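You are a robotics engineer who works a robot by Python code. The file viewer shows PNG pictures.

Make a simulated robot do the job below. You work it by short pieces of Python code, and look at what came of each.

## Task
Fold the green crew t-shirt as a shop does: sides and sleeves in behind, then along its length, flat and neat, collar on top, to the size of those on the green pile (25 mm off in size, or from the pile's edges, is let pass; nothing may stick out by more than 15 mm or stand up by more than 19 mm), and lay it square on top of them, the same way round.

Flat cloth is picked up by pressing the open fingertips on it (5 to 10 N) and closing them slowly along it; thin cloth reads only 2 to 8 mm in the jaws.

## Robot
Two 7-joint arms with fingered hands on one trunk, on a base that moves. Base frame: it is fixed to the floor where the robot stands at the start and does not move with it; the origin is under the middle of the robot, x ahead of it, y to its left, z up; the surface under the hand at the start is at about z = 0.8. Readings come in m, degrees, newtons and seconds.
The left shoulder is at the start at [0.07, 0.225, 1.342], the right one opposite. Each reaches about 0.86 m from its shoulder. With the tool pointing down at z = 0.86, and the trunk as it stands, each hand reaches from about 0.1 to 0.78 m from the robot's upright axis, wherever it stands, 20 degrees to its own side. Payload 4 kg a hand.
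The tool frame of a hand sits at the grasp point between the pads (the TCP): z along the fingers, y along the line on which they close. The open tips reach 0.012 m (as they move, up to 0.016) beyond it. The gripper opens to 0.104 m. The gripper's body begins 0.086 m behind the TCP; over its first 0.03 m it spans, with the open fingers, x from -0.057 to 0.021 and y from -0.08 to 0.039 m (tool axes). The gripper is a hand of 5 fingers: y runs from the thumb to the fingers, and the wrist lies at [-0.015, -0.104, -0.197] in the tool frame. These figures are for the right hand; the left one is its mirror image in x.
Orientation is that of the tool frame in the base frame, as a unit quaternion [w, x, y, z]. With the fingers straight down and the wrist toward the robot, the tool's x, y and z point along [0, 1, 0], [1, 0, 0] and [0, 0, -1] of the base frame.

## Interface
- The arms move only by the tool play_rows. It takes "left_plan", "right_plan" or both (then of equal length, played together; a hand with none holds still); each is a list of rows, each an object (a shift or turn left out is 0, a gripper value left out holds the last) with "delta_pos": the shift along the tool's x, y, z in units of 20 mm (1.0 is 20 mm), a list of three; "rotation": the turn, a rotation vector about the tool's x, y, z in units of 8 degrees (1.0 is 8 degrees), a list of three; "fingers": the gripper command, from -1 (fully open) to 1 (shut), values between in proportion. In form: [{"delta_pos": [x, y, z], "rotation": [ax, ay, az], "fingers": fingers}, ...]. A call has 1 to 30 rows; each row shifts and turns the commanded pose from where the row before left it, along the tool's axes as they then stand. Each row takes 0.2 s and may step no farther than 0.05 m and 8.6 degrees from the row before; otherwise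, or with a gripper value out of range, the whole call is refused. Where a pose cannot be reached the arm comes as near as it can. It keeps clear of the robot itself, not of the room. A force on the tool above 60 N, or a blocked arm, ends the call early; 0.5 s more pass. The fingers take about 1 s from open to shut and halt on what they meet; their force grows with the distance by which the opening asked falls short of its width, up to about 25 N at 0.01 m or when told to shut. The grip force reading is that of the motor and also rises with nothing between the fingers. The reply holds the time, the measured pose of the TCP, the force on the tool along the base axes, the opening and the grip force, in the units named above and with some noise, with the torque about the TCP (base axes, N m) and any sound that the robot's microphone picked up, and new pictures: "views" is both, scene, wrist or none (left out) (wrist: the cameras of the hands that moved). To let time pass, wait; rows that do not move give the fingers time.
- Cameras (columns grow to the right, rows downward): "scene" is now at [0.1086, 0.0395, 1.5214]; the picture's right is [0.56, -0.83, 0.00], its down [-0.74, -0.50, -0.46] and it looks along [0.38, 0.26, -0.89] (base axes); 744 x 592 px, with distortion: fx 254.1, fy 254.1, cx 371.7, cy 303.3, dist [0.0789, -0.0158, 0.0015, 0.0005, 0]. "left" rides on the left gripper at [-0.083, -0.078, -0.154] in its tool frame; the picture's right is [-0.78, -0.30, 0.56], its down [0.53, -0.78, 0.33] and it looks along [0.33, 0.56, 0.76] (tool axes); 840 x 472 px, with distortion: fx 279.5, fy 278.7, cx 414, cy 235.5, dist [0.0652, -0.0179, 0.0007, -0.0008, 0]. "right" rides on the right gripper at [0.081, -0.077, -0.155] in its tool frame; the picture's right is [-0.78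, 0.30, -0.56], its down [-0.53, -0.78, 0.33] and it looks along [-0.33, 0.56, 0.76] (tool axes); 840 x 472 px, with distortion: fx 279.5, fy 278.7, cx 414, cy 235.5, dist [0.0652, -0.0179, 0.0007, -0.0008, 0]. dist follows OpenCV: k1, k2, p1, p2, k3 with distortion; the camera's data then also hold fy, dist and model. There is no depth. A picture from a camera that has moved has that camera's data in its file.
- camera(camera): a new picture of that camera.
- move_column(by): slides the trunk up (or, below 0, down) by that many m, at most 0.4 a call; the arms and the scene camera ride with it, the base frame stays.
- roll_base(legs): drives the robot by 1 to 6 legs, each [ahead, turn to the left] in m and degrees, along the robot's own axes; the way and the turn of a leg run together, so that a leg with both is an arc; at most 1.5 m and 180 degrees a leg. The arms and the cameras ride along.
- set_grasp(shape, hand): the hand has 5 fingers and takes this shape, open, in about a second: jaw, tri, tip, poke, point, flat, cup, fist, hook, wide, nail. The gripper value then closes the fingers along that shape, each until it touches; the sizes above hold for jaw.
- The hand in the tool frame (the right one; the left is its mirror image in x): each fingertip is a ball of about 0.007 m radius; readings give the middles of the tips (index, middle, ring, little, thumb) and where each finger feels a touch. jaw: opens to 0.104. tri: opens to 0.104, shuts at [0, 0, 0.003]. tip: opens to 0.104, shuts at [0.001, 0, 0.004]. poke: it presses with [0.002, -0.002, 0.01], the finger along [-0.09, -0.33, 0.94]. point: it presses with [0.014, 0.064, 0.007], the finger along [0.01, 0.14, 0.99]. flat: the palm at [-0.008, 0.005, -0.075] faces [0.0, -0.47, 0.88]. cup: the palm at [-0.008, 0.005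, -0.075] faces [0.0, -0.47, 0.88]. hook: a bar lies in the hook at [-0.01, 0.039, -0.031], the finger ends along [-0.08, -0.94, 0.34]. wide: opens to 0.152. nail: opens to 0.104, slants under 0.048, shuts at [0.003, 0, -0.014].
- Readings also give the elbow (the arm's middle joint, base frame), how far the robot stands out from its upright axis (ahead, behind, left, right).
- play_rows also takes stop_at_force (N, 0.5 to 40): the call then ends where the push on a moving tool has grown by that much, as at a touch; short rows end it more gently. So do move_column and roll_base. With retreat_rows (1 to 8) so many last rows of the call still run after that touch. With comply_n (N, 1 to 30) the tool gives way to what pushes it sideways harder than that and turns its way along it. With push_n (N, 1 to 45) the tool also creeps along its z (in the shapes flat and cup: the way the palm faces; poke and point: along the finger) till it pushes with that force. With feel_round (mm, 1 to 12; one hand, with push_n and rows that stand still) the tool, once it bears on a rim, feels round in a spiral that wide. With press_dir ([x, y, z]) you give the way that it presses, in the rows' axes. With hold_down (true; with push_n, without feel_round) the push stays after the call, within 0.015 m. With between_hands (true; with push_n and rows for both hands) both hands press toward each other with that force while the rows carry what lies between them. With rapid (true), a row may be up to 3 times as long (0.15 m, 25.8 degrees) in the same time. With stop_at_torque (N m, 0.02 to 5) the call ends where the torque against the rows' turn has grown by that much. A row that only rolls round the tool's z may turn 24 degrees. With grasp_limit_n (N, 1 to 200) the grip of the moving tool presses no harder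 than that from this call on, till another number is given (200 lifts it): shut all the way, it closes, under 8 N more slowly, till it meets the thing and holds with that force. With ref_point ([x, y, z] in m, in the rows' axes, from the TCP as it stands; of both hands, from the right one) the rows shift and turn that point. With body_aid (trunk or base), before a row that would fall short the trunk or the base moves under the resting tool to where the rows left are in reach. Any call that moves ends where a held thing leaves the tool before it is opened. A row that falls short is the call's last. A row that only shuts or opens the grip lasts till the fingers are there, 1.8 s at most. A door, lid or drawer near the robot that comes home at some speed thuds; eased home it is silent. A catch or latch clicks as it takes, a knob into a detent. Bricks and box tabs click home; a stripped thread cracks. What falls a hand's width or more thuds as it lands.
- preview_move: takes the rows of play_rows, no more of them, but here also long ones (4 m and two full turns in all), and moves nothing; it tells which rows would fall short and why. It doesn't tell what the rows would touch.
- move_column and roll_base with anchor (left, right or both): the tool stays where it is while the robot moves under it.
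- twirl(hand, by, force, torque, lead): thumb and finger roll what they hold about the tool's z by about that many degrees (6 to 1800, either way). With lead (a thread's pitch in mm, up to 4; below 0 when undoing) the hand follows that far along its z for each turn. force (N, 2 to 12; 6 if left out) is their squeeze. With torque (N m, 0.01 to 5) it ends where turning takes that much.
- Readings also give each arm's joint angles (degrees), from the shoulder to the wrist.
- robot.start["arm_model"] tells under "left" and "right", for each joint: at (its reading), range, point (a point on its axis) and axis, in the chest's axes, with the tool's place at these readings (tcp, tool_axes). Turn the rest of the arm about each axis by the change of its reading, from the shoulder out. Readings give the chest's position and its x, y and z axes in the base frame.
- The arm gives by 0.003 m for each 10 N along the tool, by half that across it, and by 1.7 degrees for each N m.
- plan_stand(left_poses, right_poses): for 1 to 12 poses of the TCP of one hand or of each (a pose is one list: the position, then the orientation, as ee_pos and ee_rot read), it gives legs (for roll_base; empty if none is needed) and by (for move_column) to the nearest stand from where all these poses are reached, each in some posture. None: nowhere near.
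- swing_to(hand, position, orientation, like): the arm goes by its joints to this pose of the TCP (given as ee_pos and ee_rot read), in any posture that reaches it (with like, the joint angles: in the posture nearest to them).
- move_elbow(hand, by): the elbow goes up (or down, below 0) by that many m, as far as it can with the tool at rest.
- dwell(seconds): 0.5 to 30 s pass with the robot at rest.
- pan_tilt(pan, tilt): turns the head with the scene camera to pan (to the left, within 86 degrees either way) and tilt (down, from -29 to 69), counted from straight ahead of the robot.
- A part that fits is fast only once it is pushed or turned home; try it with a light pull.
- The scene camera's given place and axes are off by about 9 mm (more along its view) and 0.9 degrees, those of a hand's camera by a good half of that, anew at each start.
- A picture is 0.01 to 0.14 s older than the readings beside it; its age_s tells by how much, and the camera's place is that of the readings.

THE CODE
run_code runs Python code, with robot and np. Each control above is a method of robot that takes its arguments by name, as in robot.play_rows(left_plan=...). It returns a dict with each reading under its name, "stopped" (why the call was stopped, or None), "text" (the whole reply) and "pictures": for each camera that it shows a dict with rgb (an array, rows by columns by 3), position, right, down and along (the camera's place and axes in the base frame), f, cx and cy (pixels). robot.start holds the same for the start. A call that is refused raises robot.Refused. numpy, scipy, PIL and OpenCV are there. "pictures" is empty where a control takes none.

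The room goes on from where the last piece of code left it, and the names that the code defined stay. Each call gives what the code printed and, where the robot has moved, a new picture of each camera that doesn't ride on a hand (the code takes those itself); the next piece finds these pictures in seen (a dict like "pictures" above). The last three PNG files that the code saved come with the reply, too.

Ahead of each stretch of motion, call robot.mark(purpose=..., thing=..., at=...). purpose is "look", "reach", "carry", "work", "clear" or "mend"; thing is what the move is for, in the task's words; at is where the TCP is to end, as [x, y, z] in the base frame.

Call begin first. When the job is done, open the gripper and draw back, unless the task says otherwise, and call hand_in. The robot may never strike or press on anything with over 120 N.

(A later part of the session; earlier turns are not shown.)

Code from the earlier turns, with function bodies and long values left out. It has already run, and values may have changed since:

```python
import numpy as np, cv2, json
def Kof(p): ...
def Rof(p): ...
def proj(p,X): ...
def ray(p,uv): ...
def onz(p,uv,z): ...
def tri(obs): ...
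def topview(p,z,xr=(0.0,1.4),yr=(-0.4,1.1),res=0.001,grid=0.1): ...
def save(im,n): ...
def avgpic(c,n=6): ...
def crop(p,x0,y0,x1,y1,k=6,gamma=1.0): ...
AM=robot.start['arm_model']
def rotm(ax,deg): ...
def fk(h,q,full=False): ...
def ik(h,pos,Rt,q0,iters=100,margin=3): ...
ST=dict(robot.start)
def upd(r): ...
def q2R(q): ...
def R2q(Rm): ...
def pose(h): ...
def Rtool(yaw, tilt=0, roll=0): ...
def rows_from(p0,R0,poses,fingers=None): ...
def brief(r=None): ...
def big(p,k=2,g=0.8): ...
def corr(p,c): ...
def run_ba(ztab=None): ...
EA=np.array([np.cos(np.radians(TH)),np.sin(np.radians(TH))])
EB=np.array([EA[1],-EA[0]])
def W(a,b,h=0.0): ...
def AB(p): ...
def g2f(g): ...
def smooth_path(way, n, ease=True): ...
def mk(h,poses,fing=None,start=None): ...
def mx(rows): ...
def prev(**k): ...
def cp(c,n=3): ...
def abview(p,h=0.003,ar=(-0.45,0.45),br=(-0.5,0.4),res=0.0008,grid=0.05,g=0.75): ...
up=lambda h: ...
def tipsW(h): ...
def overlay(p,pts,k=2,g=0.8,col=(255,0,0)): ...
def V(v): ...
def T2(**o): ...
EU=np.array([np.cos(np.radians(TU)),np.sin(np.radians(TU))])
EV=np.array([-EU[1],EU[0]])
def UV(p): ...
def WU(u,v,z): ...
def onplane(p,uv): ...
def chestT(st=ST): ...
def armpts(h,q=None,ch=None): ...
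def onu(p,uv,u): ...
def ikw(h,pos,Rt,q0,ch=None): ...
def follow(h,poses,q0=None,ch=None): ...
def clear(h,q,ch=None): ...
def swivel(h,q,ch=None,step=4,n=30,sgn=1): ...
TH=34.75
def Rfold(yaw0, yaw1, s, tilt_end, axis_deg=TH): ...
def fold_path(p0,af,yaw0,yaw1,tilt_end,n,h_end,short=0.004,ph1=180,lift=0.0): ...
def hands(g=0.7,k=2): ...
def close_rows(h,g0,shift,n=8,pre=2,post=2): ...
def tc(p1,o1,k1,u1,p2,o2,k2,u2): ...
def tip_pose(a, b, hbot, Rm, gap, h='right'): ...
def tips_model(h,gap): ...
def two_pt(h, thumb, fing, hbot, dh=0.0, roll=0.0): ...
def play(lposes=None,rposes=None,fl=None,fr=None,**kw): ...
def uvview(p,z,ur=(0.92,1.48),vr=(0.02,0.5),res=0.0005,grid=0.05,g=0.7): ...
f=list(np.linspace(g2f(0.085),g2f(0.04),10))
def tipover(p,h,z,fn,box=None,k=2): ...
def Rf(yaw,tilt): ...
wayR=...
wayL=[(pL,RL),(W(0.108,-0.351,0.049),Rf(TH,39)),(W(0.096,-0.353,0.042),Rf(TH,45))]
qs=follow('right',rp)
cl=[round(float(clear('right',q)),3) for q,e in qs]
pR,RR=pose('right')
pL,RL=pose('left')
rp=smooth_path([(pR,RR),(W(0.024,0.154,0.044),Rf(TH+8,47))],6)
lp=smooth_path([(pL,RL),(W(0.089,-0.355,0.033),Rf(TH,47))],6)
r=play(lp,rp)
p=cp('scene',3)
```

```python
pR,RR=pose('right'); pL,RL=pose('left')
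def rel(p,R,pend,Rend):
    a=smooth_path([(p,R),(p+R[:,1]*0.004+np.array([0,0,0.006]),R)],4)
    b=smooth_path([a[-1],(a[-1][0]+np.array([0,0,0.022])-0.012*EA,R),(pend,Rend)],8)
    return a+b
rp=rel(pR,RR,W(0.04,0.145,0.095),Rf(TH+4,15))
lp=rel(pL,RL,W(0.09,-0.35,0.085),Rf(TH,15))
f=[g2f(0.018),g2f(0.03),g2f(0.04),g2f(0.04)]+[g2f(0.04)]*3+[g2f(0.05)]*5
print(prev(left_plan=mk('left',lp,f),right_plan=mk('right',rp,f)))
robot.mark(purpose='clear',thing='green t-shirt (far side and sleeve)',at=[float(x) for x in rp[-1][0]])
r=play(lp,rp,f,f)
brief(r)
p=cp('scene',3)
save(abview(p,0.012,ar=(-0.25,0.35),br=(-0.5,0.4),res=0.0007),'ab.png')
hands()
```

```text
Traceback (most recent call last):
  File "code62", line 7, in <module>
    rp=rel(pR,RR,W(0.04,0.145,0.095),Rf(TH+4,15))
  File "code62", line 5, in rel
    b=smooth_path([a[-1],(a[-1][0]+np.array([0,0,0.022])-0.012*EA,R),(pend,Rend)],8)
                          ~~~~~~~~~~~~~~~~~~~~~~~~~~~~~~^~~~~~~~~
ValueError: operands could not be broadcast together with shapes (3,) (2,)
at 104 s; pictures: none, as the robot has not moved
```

```python
print(EA,EB,EU,EV)
EA3=np.array([EA[0],EA[1],0.]); EB3=np.array([EB[0],EB[1],0.]); EU3=np.array([EU[0],EU[1],0.]); EV3=np.array([EV[0],EV[1],0.]); Z3=np.array([0,0,1.])
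def rel(p,R,pend,Rend):
    a=smooth_path([(p,R),(p+R[:,1]*0.004+Z3*0.006,R)],4)
    b=smooth_path([a[-1],(a[-1][0]+Z3*0.022-0.012*EA3,R),(pend,Rend)],8)
    return a+b
rp=rel(pR,RR,W(0.04,0.145,0.095),Rf(TH+4,15))
lp=rel(pL,RL,W(0.09,-0.35,0.085),Rf(TH,15))
f=[g2f(0.018),g2f(0.03),g2f(0.04),g2f(0.04)]+[g2f(0.04)]*3+[g2f(0.05)]*5
print(prev(left_plan=mk('left',lp,f),right_plan=mk('right',rp,f)))
robot.mark(purpose='clear',thing='green t-shirt (far side and sleeve)',at=[float(x) for x in rp[-1][0]])
r=play(lp,rp,f,f)
brief(r)
p=cp('scene',3)
save(abview(p,0.012,ar=(-0.25,0.35),br=(-0.5,0.4),res=0.0007),'ab.png')
hands()
```

```text
[0.82164694 0.56999676] [ 0.56999676 -0.82164694] [0.90482705 0.42577929] [-0.42577929  0.90482705]
{'left_plan': (np.float64(0.02), np.float64(5.7)), 'right_plan': (np.float64(0.019), np.float64(5.6))} every row is in reach
left fingertips at the last pose, as now bent (base frame): [[0.451, 0.623, 0.882], [0.443, 0.632, 0.88], [0.426, 0.647, 0.885], [0.417, 0.658, 0.897], [0.437, 0.62, 0.878]]
right fingertips at the last pose, as now bent (base frame): [[0.688, 0.204, 0.893], [0.692, 0.182, 0.895], [0.701, 0.167, 0.897], [0.709, 0.154, 0.909], [0.68, 0.191, 0.896]]
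None
t 106.8 stopped None base [0.1282, 0.115, 41.8] chest [0.1267, 0.1132, 1.213]
left [0.442  0.6232 0.885 ] F [0.1, 0.1, -0.2] gap 0.0484 grip 0.1 q [18.1, 24.2, -24.1, 111.6, 10.3, -68.6, 25.4]
right [0.6825 0.188  0.896 ] F [0.2, -0.8, -0.1] gap 0.0488 grip 0.1 q [-9.0, 20.9, 10.0, 131.3, 16.5, -71.2, 8.9]
at 107 s; pictures: scene, ab.png, l.png, r.png
```

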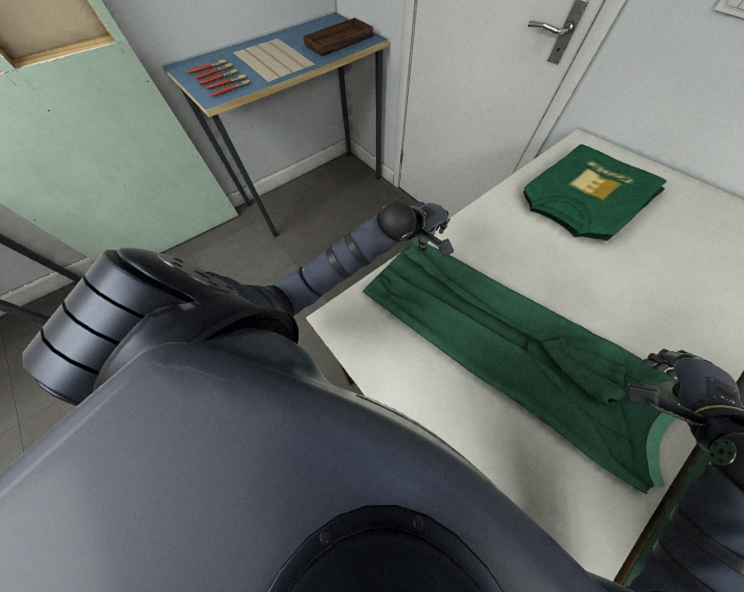

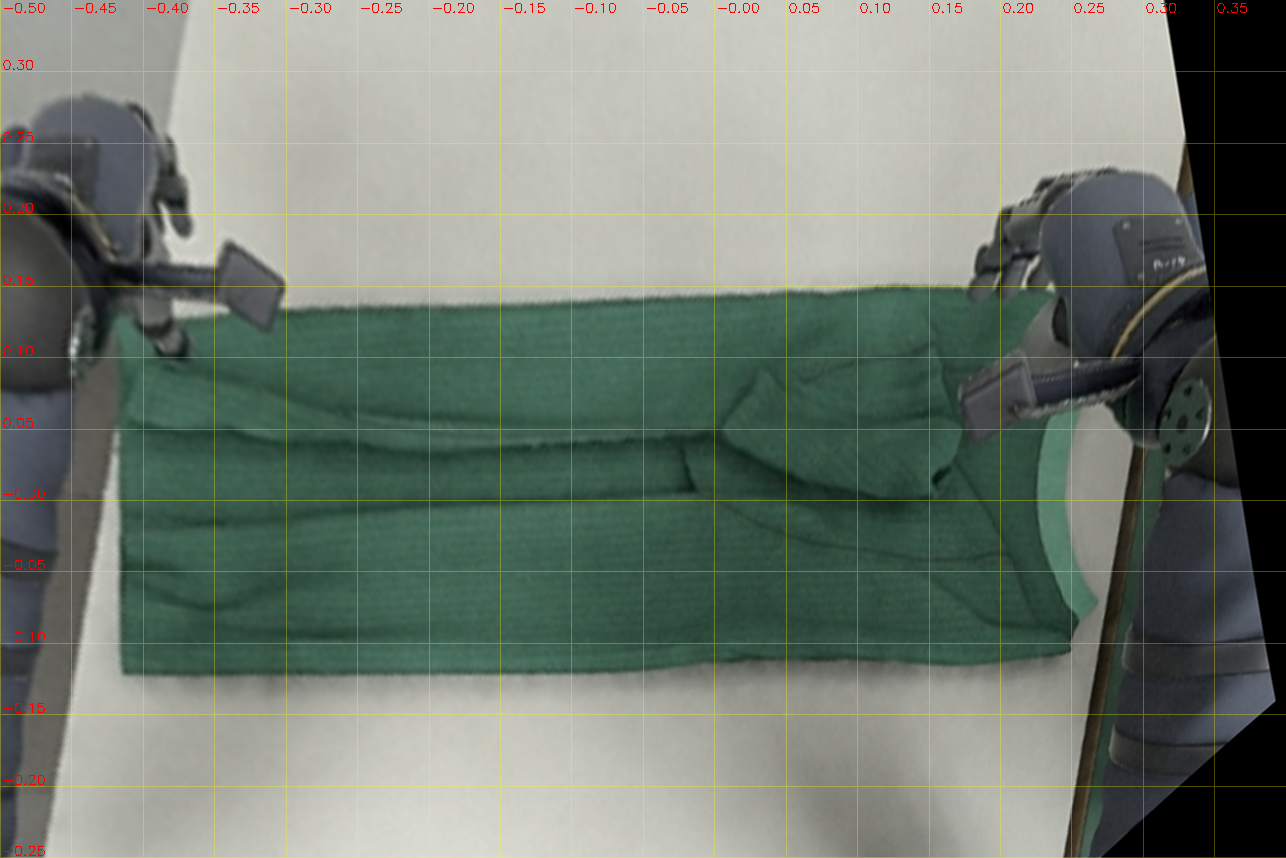

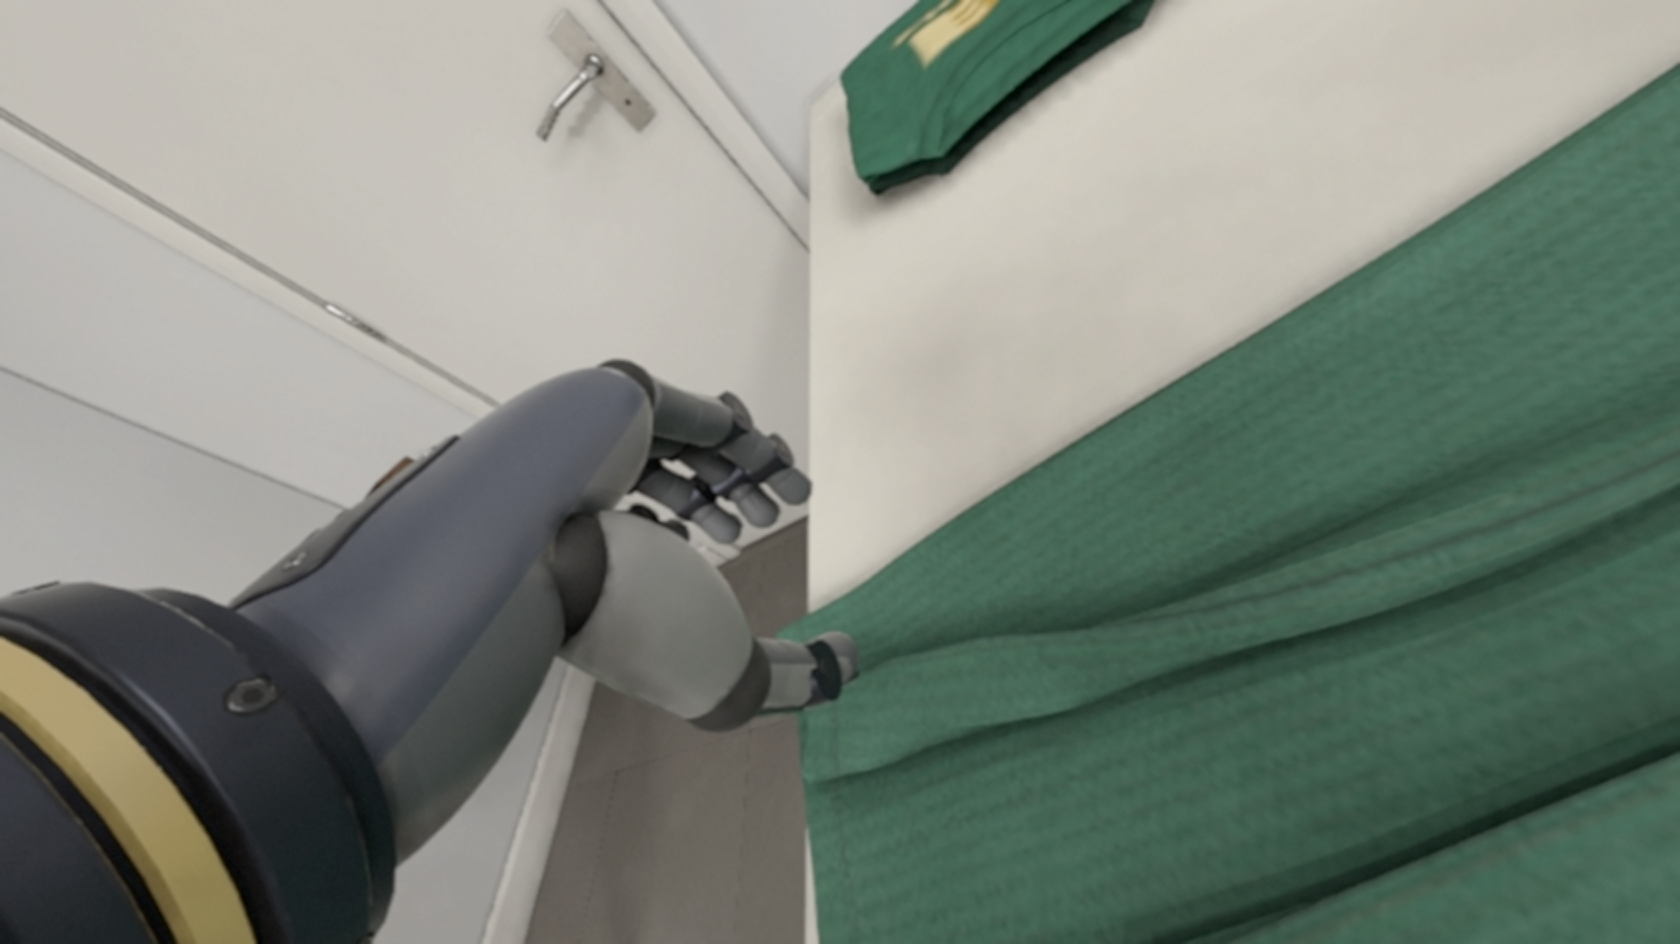

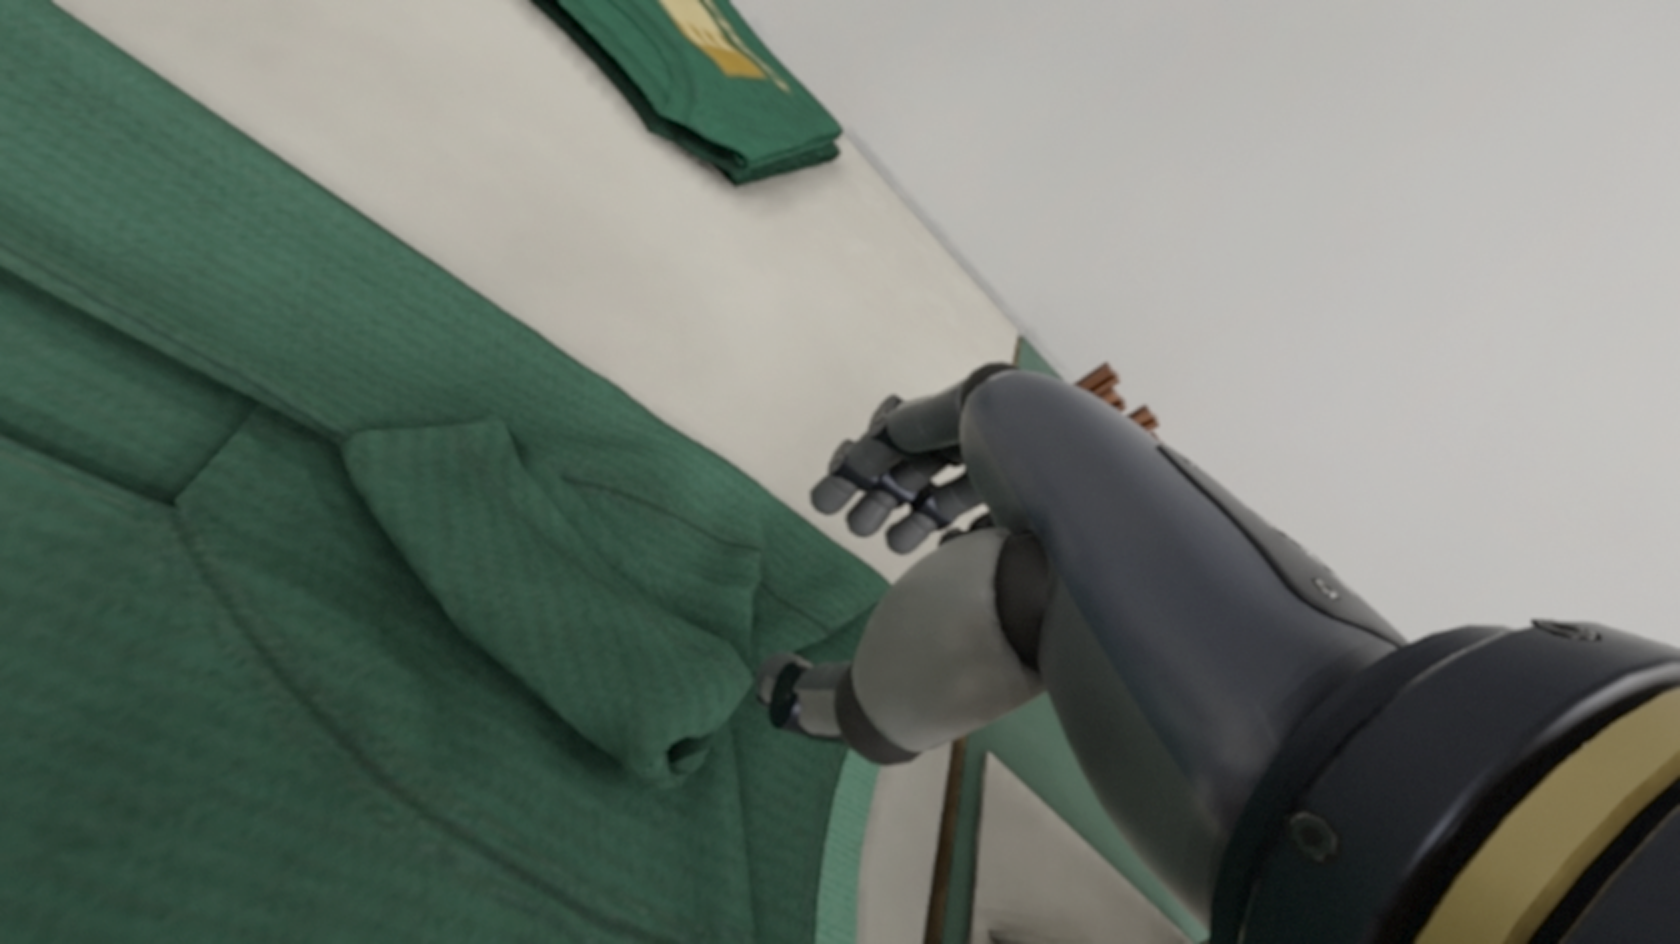

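```python
ps=cp('scene',5); prr=cp('right',5); pll=cp('left',5)
def side(ims):
    ims=[np.array(i) for i in ims]
    H=max(i.shape[0] for i in ims)
    return np.hstack([np.pad(i,((0,H-i.shape[0]),(0,6),(0,0))) for i in ims])
def enh(im,lo=20,hi=150):
    a=np.array(im).astype(float); return np.clip((a-lo)/(hi-lo)*255,0,255).astype(np.uint8)
A=abview(ps,0.015,ar=(-0.06,0.18),br=(-0.03,0.27),res=0.0004,grid=0.02)
B=abview(prr,0.015,ar=(-0.06,0.18),br=(-0.03,0.27),res=0.0004,grid=0.02)
save(enh(side([A,B])),'a.png')
A=abview(ps,0.012,ar=(-0.14,0.18),br=(-0.45,-0.15),res=0.0004,grid=0.02)
B=abview(pll,0.012,ar=(-0.14,0.18),br=(-0.45,-0.15),res=0.0004,grid=0.02)
save(enh(side([A,B])),'b.png')
for n,q in [('s',ps),('r',prr),('l',pll)]: print(n,np.round(AB(np.array(q['position'])),3))
```

```text
s [-0.365 -0.153  0.609]
r [-0.075  0.073  0.222]
l [-0.03  -0.26   0.207]
at 107 s; pictures: a.png, b.png
```

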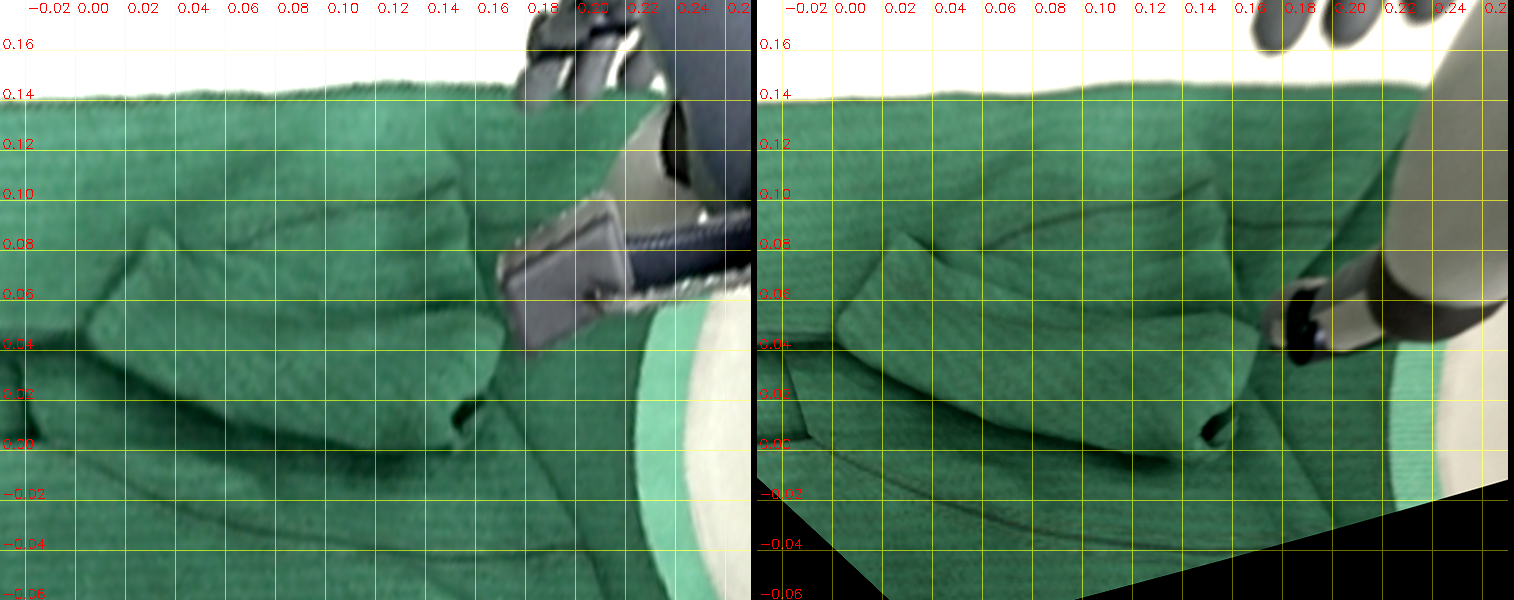

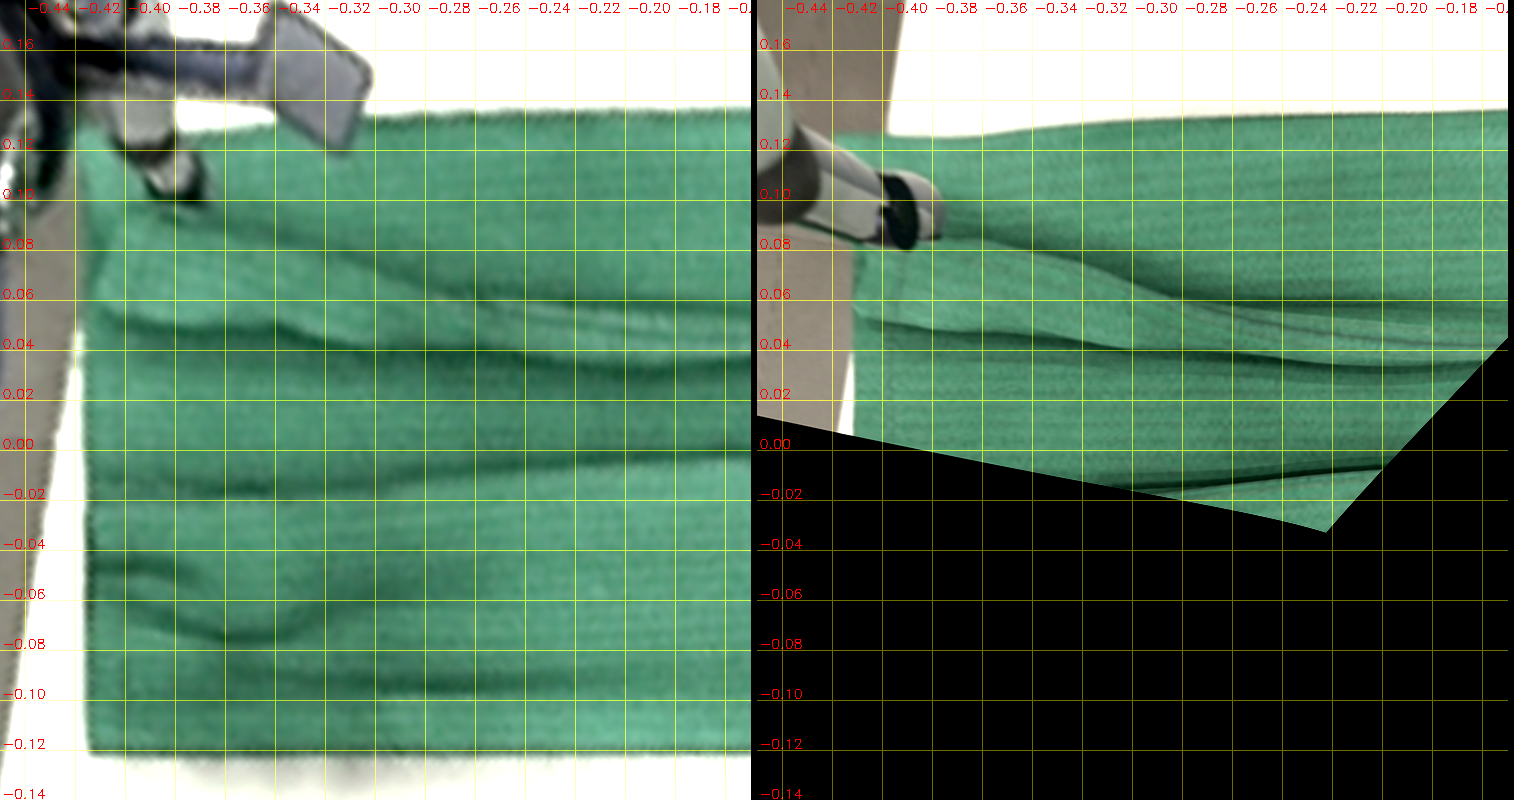

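```python
print([ (j.get('range')) for j in AM['right']['joints']] if 'joints' in AM['right'] else AM['right'])
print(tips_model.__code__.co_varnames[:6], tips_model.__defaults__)
print(np.round(tips_model(0.104),4) if tips_model.__code__.co_argcount==1 else np.round(tips_model(0.104,'right'),4))
for h,(a0,a1,b,hb) in {'right':(0.078,-0.055,0.105,0.016),'left':(0.108,0.01,-0.365,0.0125)}.items():
    for tl in (0,-4):
        Rm=Rf(TH,tl)
        for a in (a0,a1):
            P_=tip_pose(a,b,hb,Rm,0.104,h)
            pp=P_[0] if isinstance(P_,tuple) else P_
            q,e=ikw(h,pp,Rm,np.array(ST[h+'_joint angles']))
            print(h,tl,a,np.round(AB(pp),4),np.round(q,0),round(float(e),4), round(float(clear(h,q)),3))
```

```text
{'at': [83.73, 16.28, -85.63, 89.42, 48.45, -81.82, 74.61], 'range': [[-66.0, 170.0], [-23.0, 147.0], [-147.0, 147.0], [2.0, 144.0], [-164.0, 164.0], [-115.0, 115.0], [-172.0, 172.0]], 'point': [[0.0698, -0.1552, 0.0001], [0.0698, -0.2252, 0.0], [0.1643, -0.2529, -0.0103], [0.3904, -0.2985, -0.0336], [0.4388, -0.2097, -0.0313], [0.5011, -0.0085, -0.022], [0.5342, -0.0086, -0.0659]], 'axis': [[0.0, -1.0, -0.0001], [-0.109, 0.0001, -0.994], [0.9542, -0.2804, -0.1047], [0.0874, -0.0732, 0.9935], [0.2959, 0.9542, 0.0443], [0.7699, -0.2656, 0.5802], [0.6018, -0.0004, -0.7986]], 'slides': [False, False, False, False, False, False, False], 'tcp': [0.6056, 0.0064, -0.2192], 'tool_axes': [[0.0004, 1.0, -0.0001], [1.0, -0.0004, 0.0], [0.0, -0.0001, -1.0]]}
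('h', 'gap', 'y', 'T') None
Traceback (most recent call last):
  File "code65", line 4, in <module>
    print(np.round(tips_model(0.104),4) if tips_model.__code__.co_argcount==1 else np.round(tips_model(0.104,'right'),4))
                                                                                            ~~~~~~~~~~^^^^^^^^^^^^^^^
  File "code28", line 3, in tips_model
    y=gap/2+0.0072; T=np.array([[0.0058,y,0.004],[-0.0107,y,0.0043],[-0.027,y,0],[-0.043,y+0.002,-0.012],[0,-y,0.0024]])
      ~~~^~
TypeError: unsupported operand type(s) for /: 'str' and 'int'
at 107 s; pictures: none, as the robot has not moved
```

```python
print(np.round(tips_model('right',0.104),4))
for h,(a0,a1,b,hb) in {'right':(0.078,-0.055,0.105,0.016),'left':(0.108,0.01,-0.365,0.0125)}.items():
    for tl in (0,-4):
        Rm=Rf(TH,tl)
        for a in (a0,a1):
            P_=tip_pose(a,b,hb,Rm,0.104,h)
            pp=P_[0] if isinstance(P_,tuple) else P_
            q,e=ikw(h,pp,Rm,np.array(ST[h+'_joint angles']))
            tp=[np.round(AB(pp+Rm@t),3).tolist() for t in tips_model(h,0.104)]
            print(h,tl,a,np.round(AB(pp),4),np.round(q,0),round(float(e),4), round(float(clear(h,q)),3),tp)
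```

```text
[[ 0.0058  0.0592  0.004 ]
 [-0.0107  0.0592  0.0043]
 [-0.027   0.0592  0.    ]
 [-0.043   0.0612 -0.012 ]
 [ 0.     -0.0592  0.0024]]
right 0 0.078 [0.0185 0.105  0.0272] [ -5.  15.   1. 124.   8. -83.  14.] 0.0 0.162 [[0.078, 0.099, 0.023], [0.078, 0.116, 0.023], [0.078, 0.132, 0.027], [0.08, 0.148, 0.039], [-0.041, 0.105, 0.025]]
right 0 -0.055 [-0.1145  0.105   0.0272] [-29.   3.   8. 141.   5. -76.   3.] 0.0142 0.199 [[-0.055, 0.099, 0.023], [-0.055, 0.116, 0.023], [-0.055, 0.132, 0.027], [-0.053, 0.148, 0.039], [-0.174, 0.105, 0.025]]
right -4 0.078 [0.0189 0.105  0.0313] [ -1.  16.   0. 123.  10. -88.  15.] 0.0 0.158 [[0.078, 0.099, 0.023], [0.078, 0.116, 0.023], [0.078, 0.132, 0.027], [0.081, 0.148, 0.039], [-0.04, 0.105, 0.033]]
right -4 -0.055 [-0.1141  0.105   0.0313] [-25.   8.   7. 141.   7. -85.   8.] 0.0129 0.19 [[-0.055, 0.099, 0.023], [-0.055, 0.116, 0.023], [-0.055, 0.132, 0.027], [-0.052, 0.148, 0.039], [-0.173, 0.105, 0.033]]
left 0 0.108 [ 0.0485 -0.365   0.0237] [ 17.  26. -25. 107.  18. -76.  23.] 0.0001 0.677 [[0.108, -0.359, 0.02], [0.108, -0.376, 0.019], [0.108, -0.392, 0.024], [0.11, -0.408, 0.036], [-0.011, -0.365, 0.021]]
left 0 0.01 [-0.0495 -0.365   0.0237] [  1.  33. -21. 126.  15. -77.  28.] 0.0 0.677 [[0.01, -0.359, 0.02], [0.01, -0.376, 0.019], [0.01, -0.392, 0.024], [0.012, -0.408, 0.036], [-0.109, -0.365, 0.021]]
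left -4 0.108 [ 0.0489 -0.365   0.0278] [ 20.  26. -25. 105.  20. -81.  23.] 0.0 0.677 [[0.108, -0.359, 0.02], [0.108, -0.376, 0.019], [0.108, -0.392, 0.024], [0.111, -0.408, 0.036], [-0.01, -0.365, 0.03]]
left -4 0.01 [-0.0491 -0.365   0.0278] [  4.  32. -21. 124.  18. -83.  27.] 0.0 0.677 [[0.01, -0.359, 0.02], [0.01, -0.376, 0.019], [0.01, -0.392, 0.024], [0.013, -0.408, 0.036], [-0.108, -0.365, 0.03]]
at 107 s; pictures: none, as the robot has not moved
```

```python
def TP(a,b,hb,Rm,gap,h):
    P_=tip_pose(a,b,hb,Rm,gap,h); return (P_[0] if isinstance(P_,tuple) else P_, Rm)
Rr_=Rf(TH,-2); Rl_=Rf(TH,-4)
rp=smooth_path([pose('right'),TP(0.088,0.108,0.045,Rr_,0.104,'right'),TP(0.080,0.105,0.0155,Rr_,0.104,'right')],8)
lp=smooth_path([pose('left'),TP(0.118,-0.362,0.04,Rl_,0.104,'left'),TP(0.110,-0.366,0.0125,Rl_,0.104,'left')],8)
rp+=smooth_path([rp[-1],TP(0.0,0.105,0.015,Rr_,0.104,'right')],9)
lp+=smooth_path([lp[-1],TP(0.035,-0.366,0.012,Rl_,0.104,'left')],9)
f=[-0.3,-0.6,-0.9]+[-1]*14
print(prev(left_plan=mk('left',lp,f),right_plan=mk('right',rp,f)))
robot.mark(purpose='work',thing='green t-shirt (smooth sleeve and side edge)',at=[float(x) for x in rp[-1][0]])
r=play(lp,rp,f,f)
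brief(r)
p=cp('scene',3)
save(abview(p,0.012,ar=(-0.25,0.35),br=(-0.5,0.4),res=0.0007),'ab.png')
hands()
```

```text
{'left_plan': (np.float64(0.014), np.float64(3.8)), 'right_plan': (np.float64(0.014), np.float64(3.7))} every row is in reach
left fingertips at the last pose, as now bent (base frame): [[0.369, 0.586, 0.822], [0.359, 0.6, 0.822], [0.35, 0.613, 0.826], [0.343, 0.628, 0.838], [0.312, 0.554, 0.827]]
right fingertips at the last pose, as now bent (base frame): [[0.602, 0.188, 0.824], [0.611, 0.174, 0.824], [0.621, 0.161, 0.828], [0.632, 0.149, 0.839], [0.552, 0.146, 0.827]]
None
t 110.7 stopped None base [0.1282, 0.115, 41.8] chest [0.1267, 0.1132, 1.213]
left [0.3392 0.5732 0.8274] F [0.7, 0.2, 0.1] gap 0.098 grip 0.0 q [8.2, 30.5, -22.0, 119.7, 18.8, -82.3, 25.8]
right [0.579 0.165 0.829] F [1.8, 0.0, -0.7] gap 0.0991 grip 0.0 q [-17.8, 15.9, 1.8, 136.3, 6.9, -83.4, 16.7]
at 111 s; pictures: scene, ab.png, l.png, r.png
```

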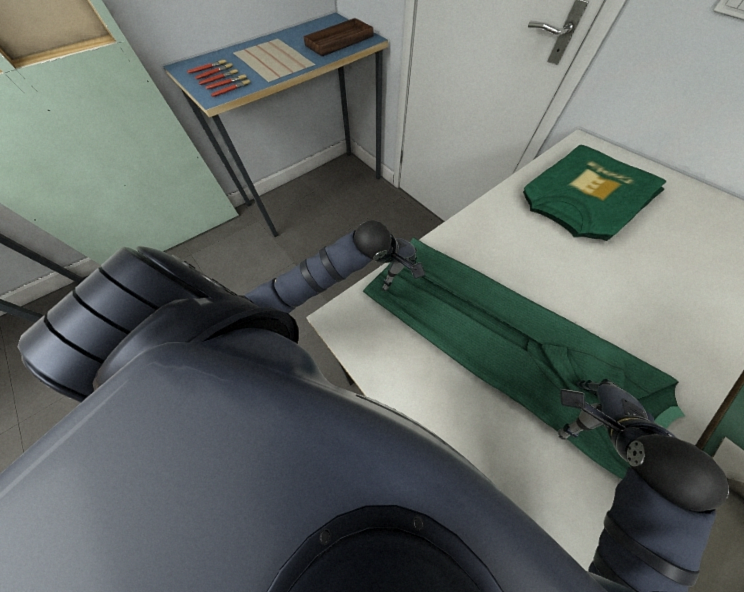

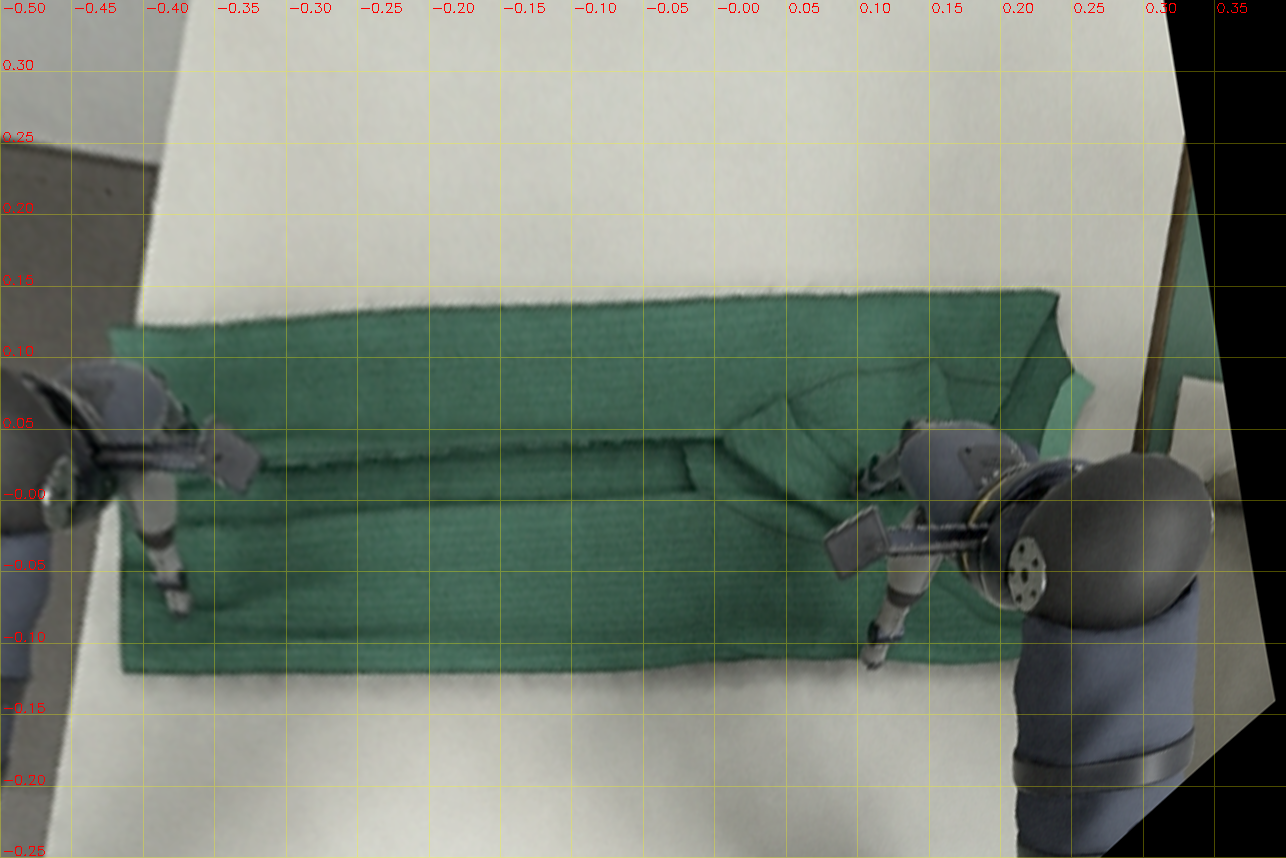

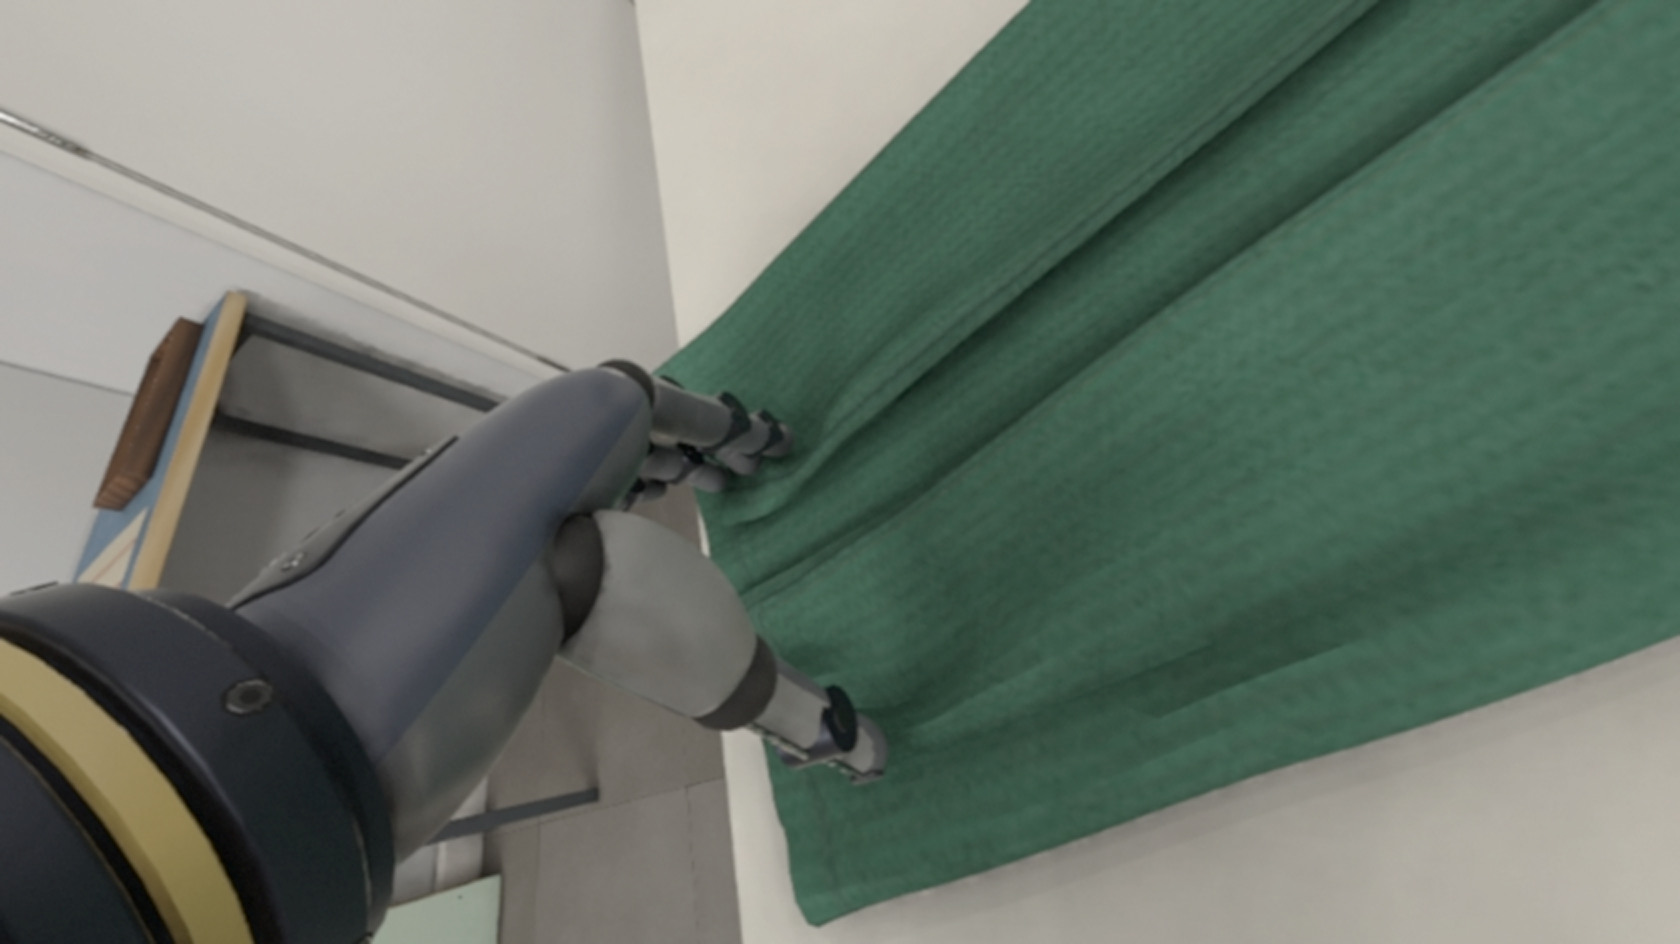

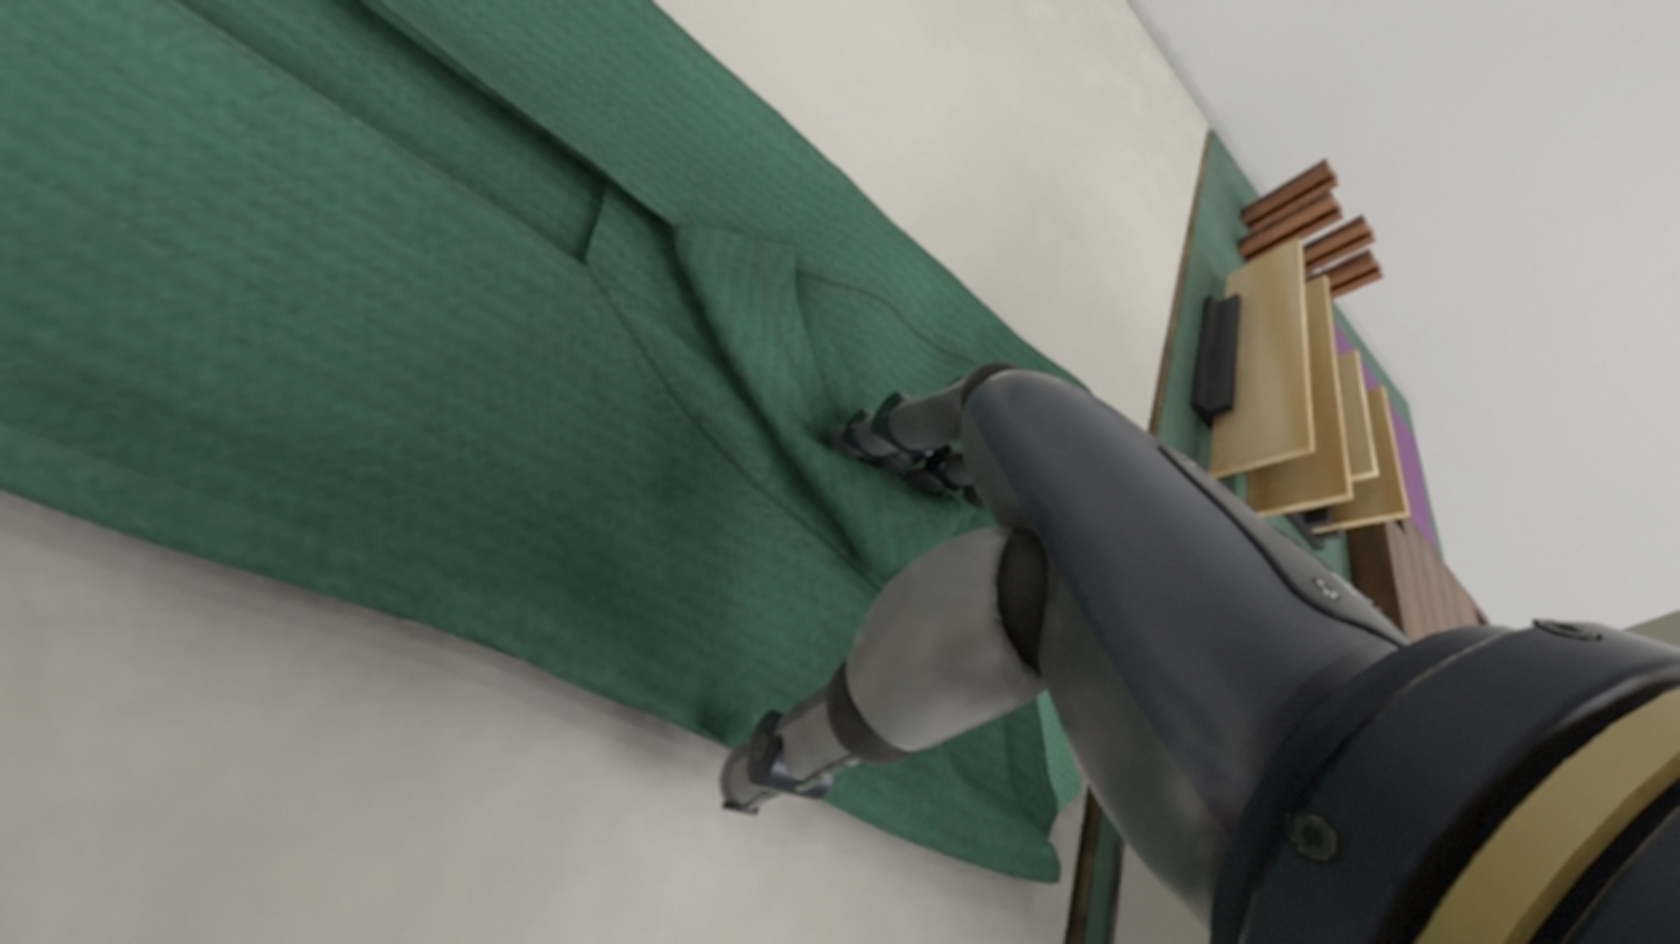

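```python
gs=list(np.linspace(0.104,0.05,8)[1:])
rp=[]
for i,g in enumerate(gs):
    t=(i+1)/len(gs)
    rp.append(TP(0.0-0.058*t,0.105-0.03*t,0.0145,Rf(TH,-2),g,'right'))
lp=smooth_path([pose('left'),TP(0.008,-0.368,0.012,Rl_,0.104,'left')],7)
pe=rp[-1][0]
rp+=smooth_path([rp[-1],(pe+Z3*0.03-0.002*EA3,Rf(TH,0)),(pe+Z3*0.075+0.035*EA3+0.05*EB3,Rf(TH,15))],7)
pe=lp[-1][0]
lp+=smooth_path([lp[-1],(pe+Z3*0.03-0.003*EA3,Rf(TH,0)),(pe+Z3*0.075-0.0*EA3-0.03*EB3,Rf(TH,15))],7)
fr=[g2f(g) for g in gs]+[g2f(0.05)]*7
fl=[-1]*7+list(np.linspace(-1,g2f(0.05),8)[1:])
print(prev(left_plan=mk('left',lp,fl),right_plan=mk('right',rp,fr)))
qs=follow('right',rp); print([ (round(q[3]),round(float(e),3)) for q,e in qs])
```

```text
{'left_plan': (np.float64(0.015), np.float64(3.7)), 'right_plan': (np.float64(0.02), np.float64(3.7))} right hand would fall short: row 9, 10, 11, 12 (row 9: joint 4 at its end (1 is at the shoulder); short by 0.006 m and 0.0 degrees; the last pose is in reach with the trunk moved by 0.05 m; with body_aid the robot looks for a place from which the rows are in reach)
left fingertips at the last pose, as now bent (base frame): [[0.348, 0.609, 0.915], [0.34, 0.624, 0.914], [0.33, 0.638, 0.917], [0.315, 0.646, 0.936], [0.252, 0.55, 0.886]]
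right fingertips at the last pose, as now bent (base frame): [[0.638, 0.188, 0.914], [0.648, 0.174, 0.913], [0.657, 0.16, 0.916], [0.659, 0.143, 0.935], [0.547, 0.118, 0.885]]
None
[(137, 0.0), (137, 0.0), (138, 0.0), (139, 0.0), (139, 0.0), (140, 0.0), (140, 0.0), (141, 0.007), (141, 0.018), (141, 0.03), (141, 0.039), (141, 0.041), (141, 0.038), (141, 0.033)]
at 111 s; pictures: scene
```

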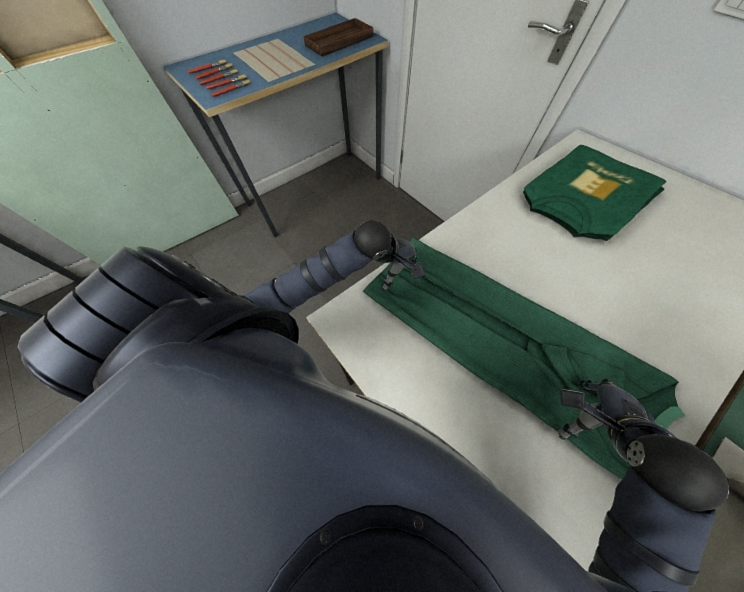

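```python
robot.mark(purpose='work',thing='green t-shirt (smooth sleeve and side edge)',at=[float(x) for x in rp[6][0]])
r=play(lp[:7],rp[:7],fl[:7],fr[:7])
brief(r)
p=cp('scene',3)
save(abview(p,0.012,ar=(-0.25,0.35),br=(-0.5,0.4),res=0.0007),'ab.png')
hands()
```

```text
t 112.6 stopped None base [0.1282, 0.115, 41.8] chest [0.1266, 0.1132, 1.213]
left [0.3155 0.5569 0.828 ] F [1.7, 0.2, 1.2] gap 0.098 grip 0.1 q [3.5, 32.5, -20.6, 124.7, 18.9, -82.6, 27.2]
right [0.5362 0.1716 0.8267] F [0.1, -0.8, -0.4] gap 0.0536 grip 6.1 q [-22.3, 12.6, -3.7, 140.3, -0.1, -83.2, 18.7]
at 114 s; pictures: scene, ab.png, l.png, r.png
```

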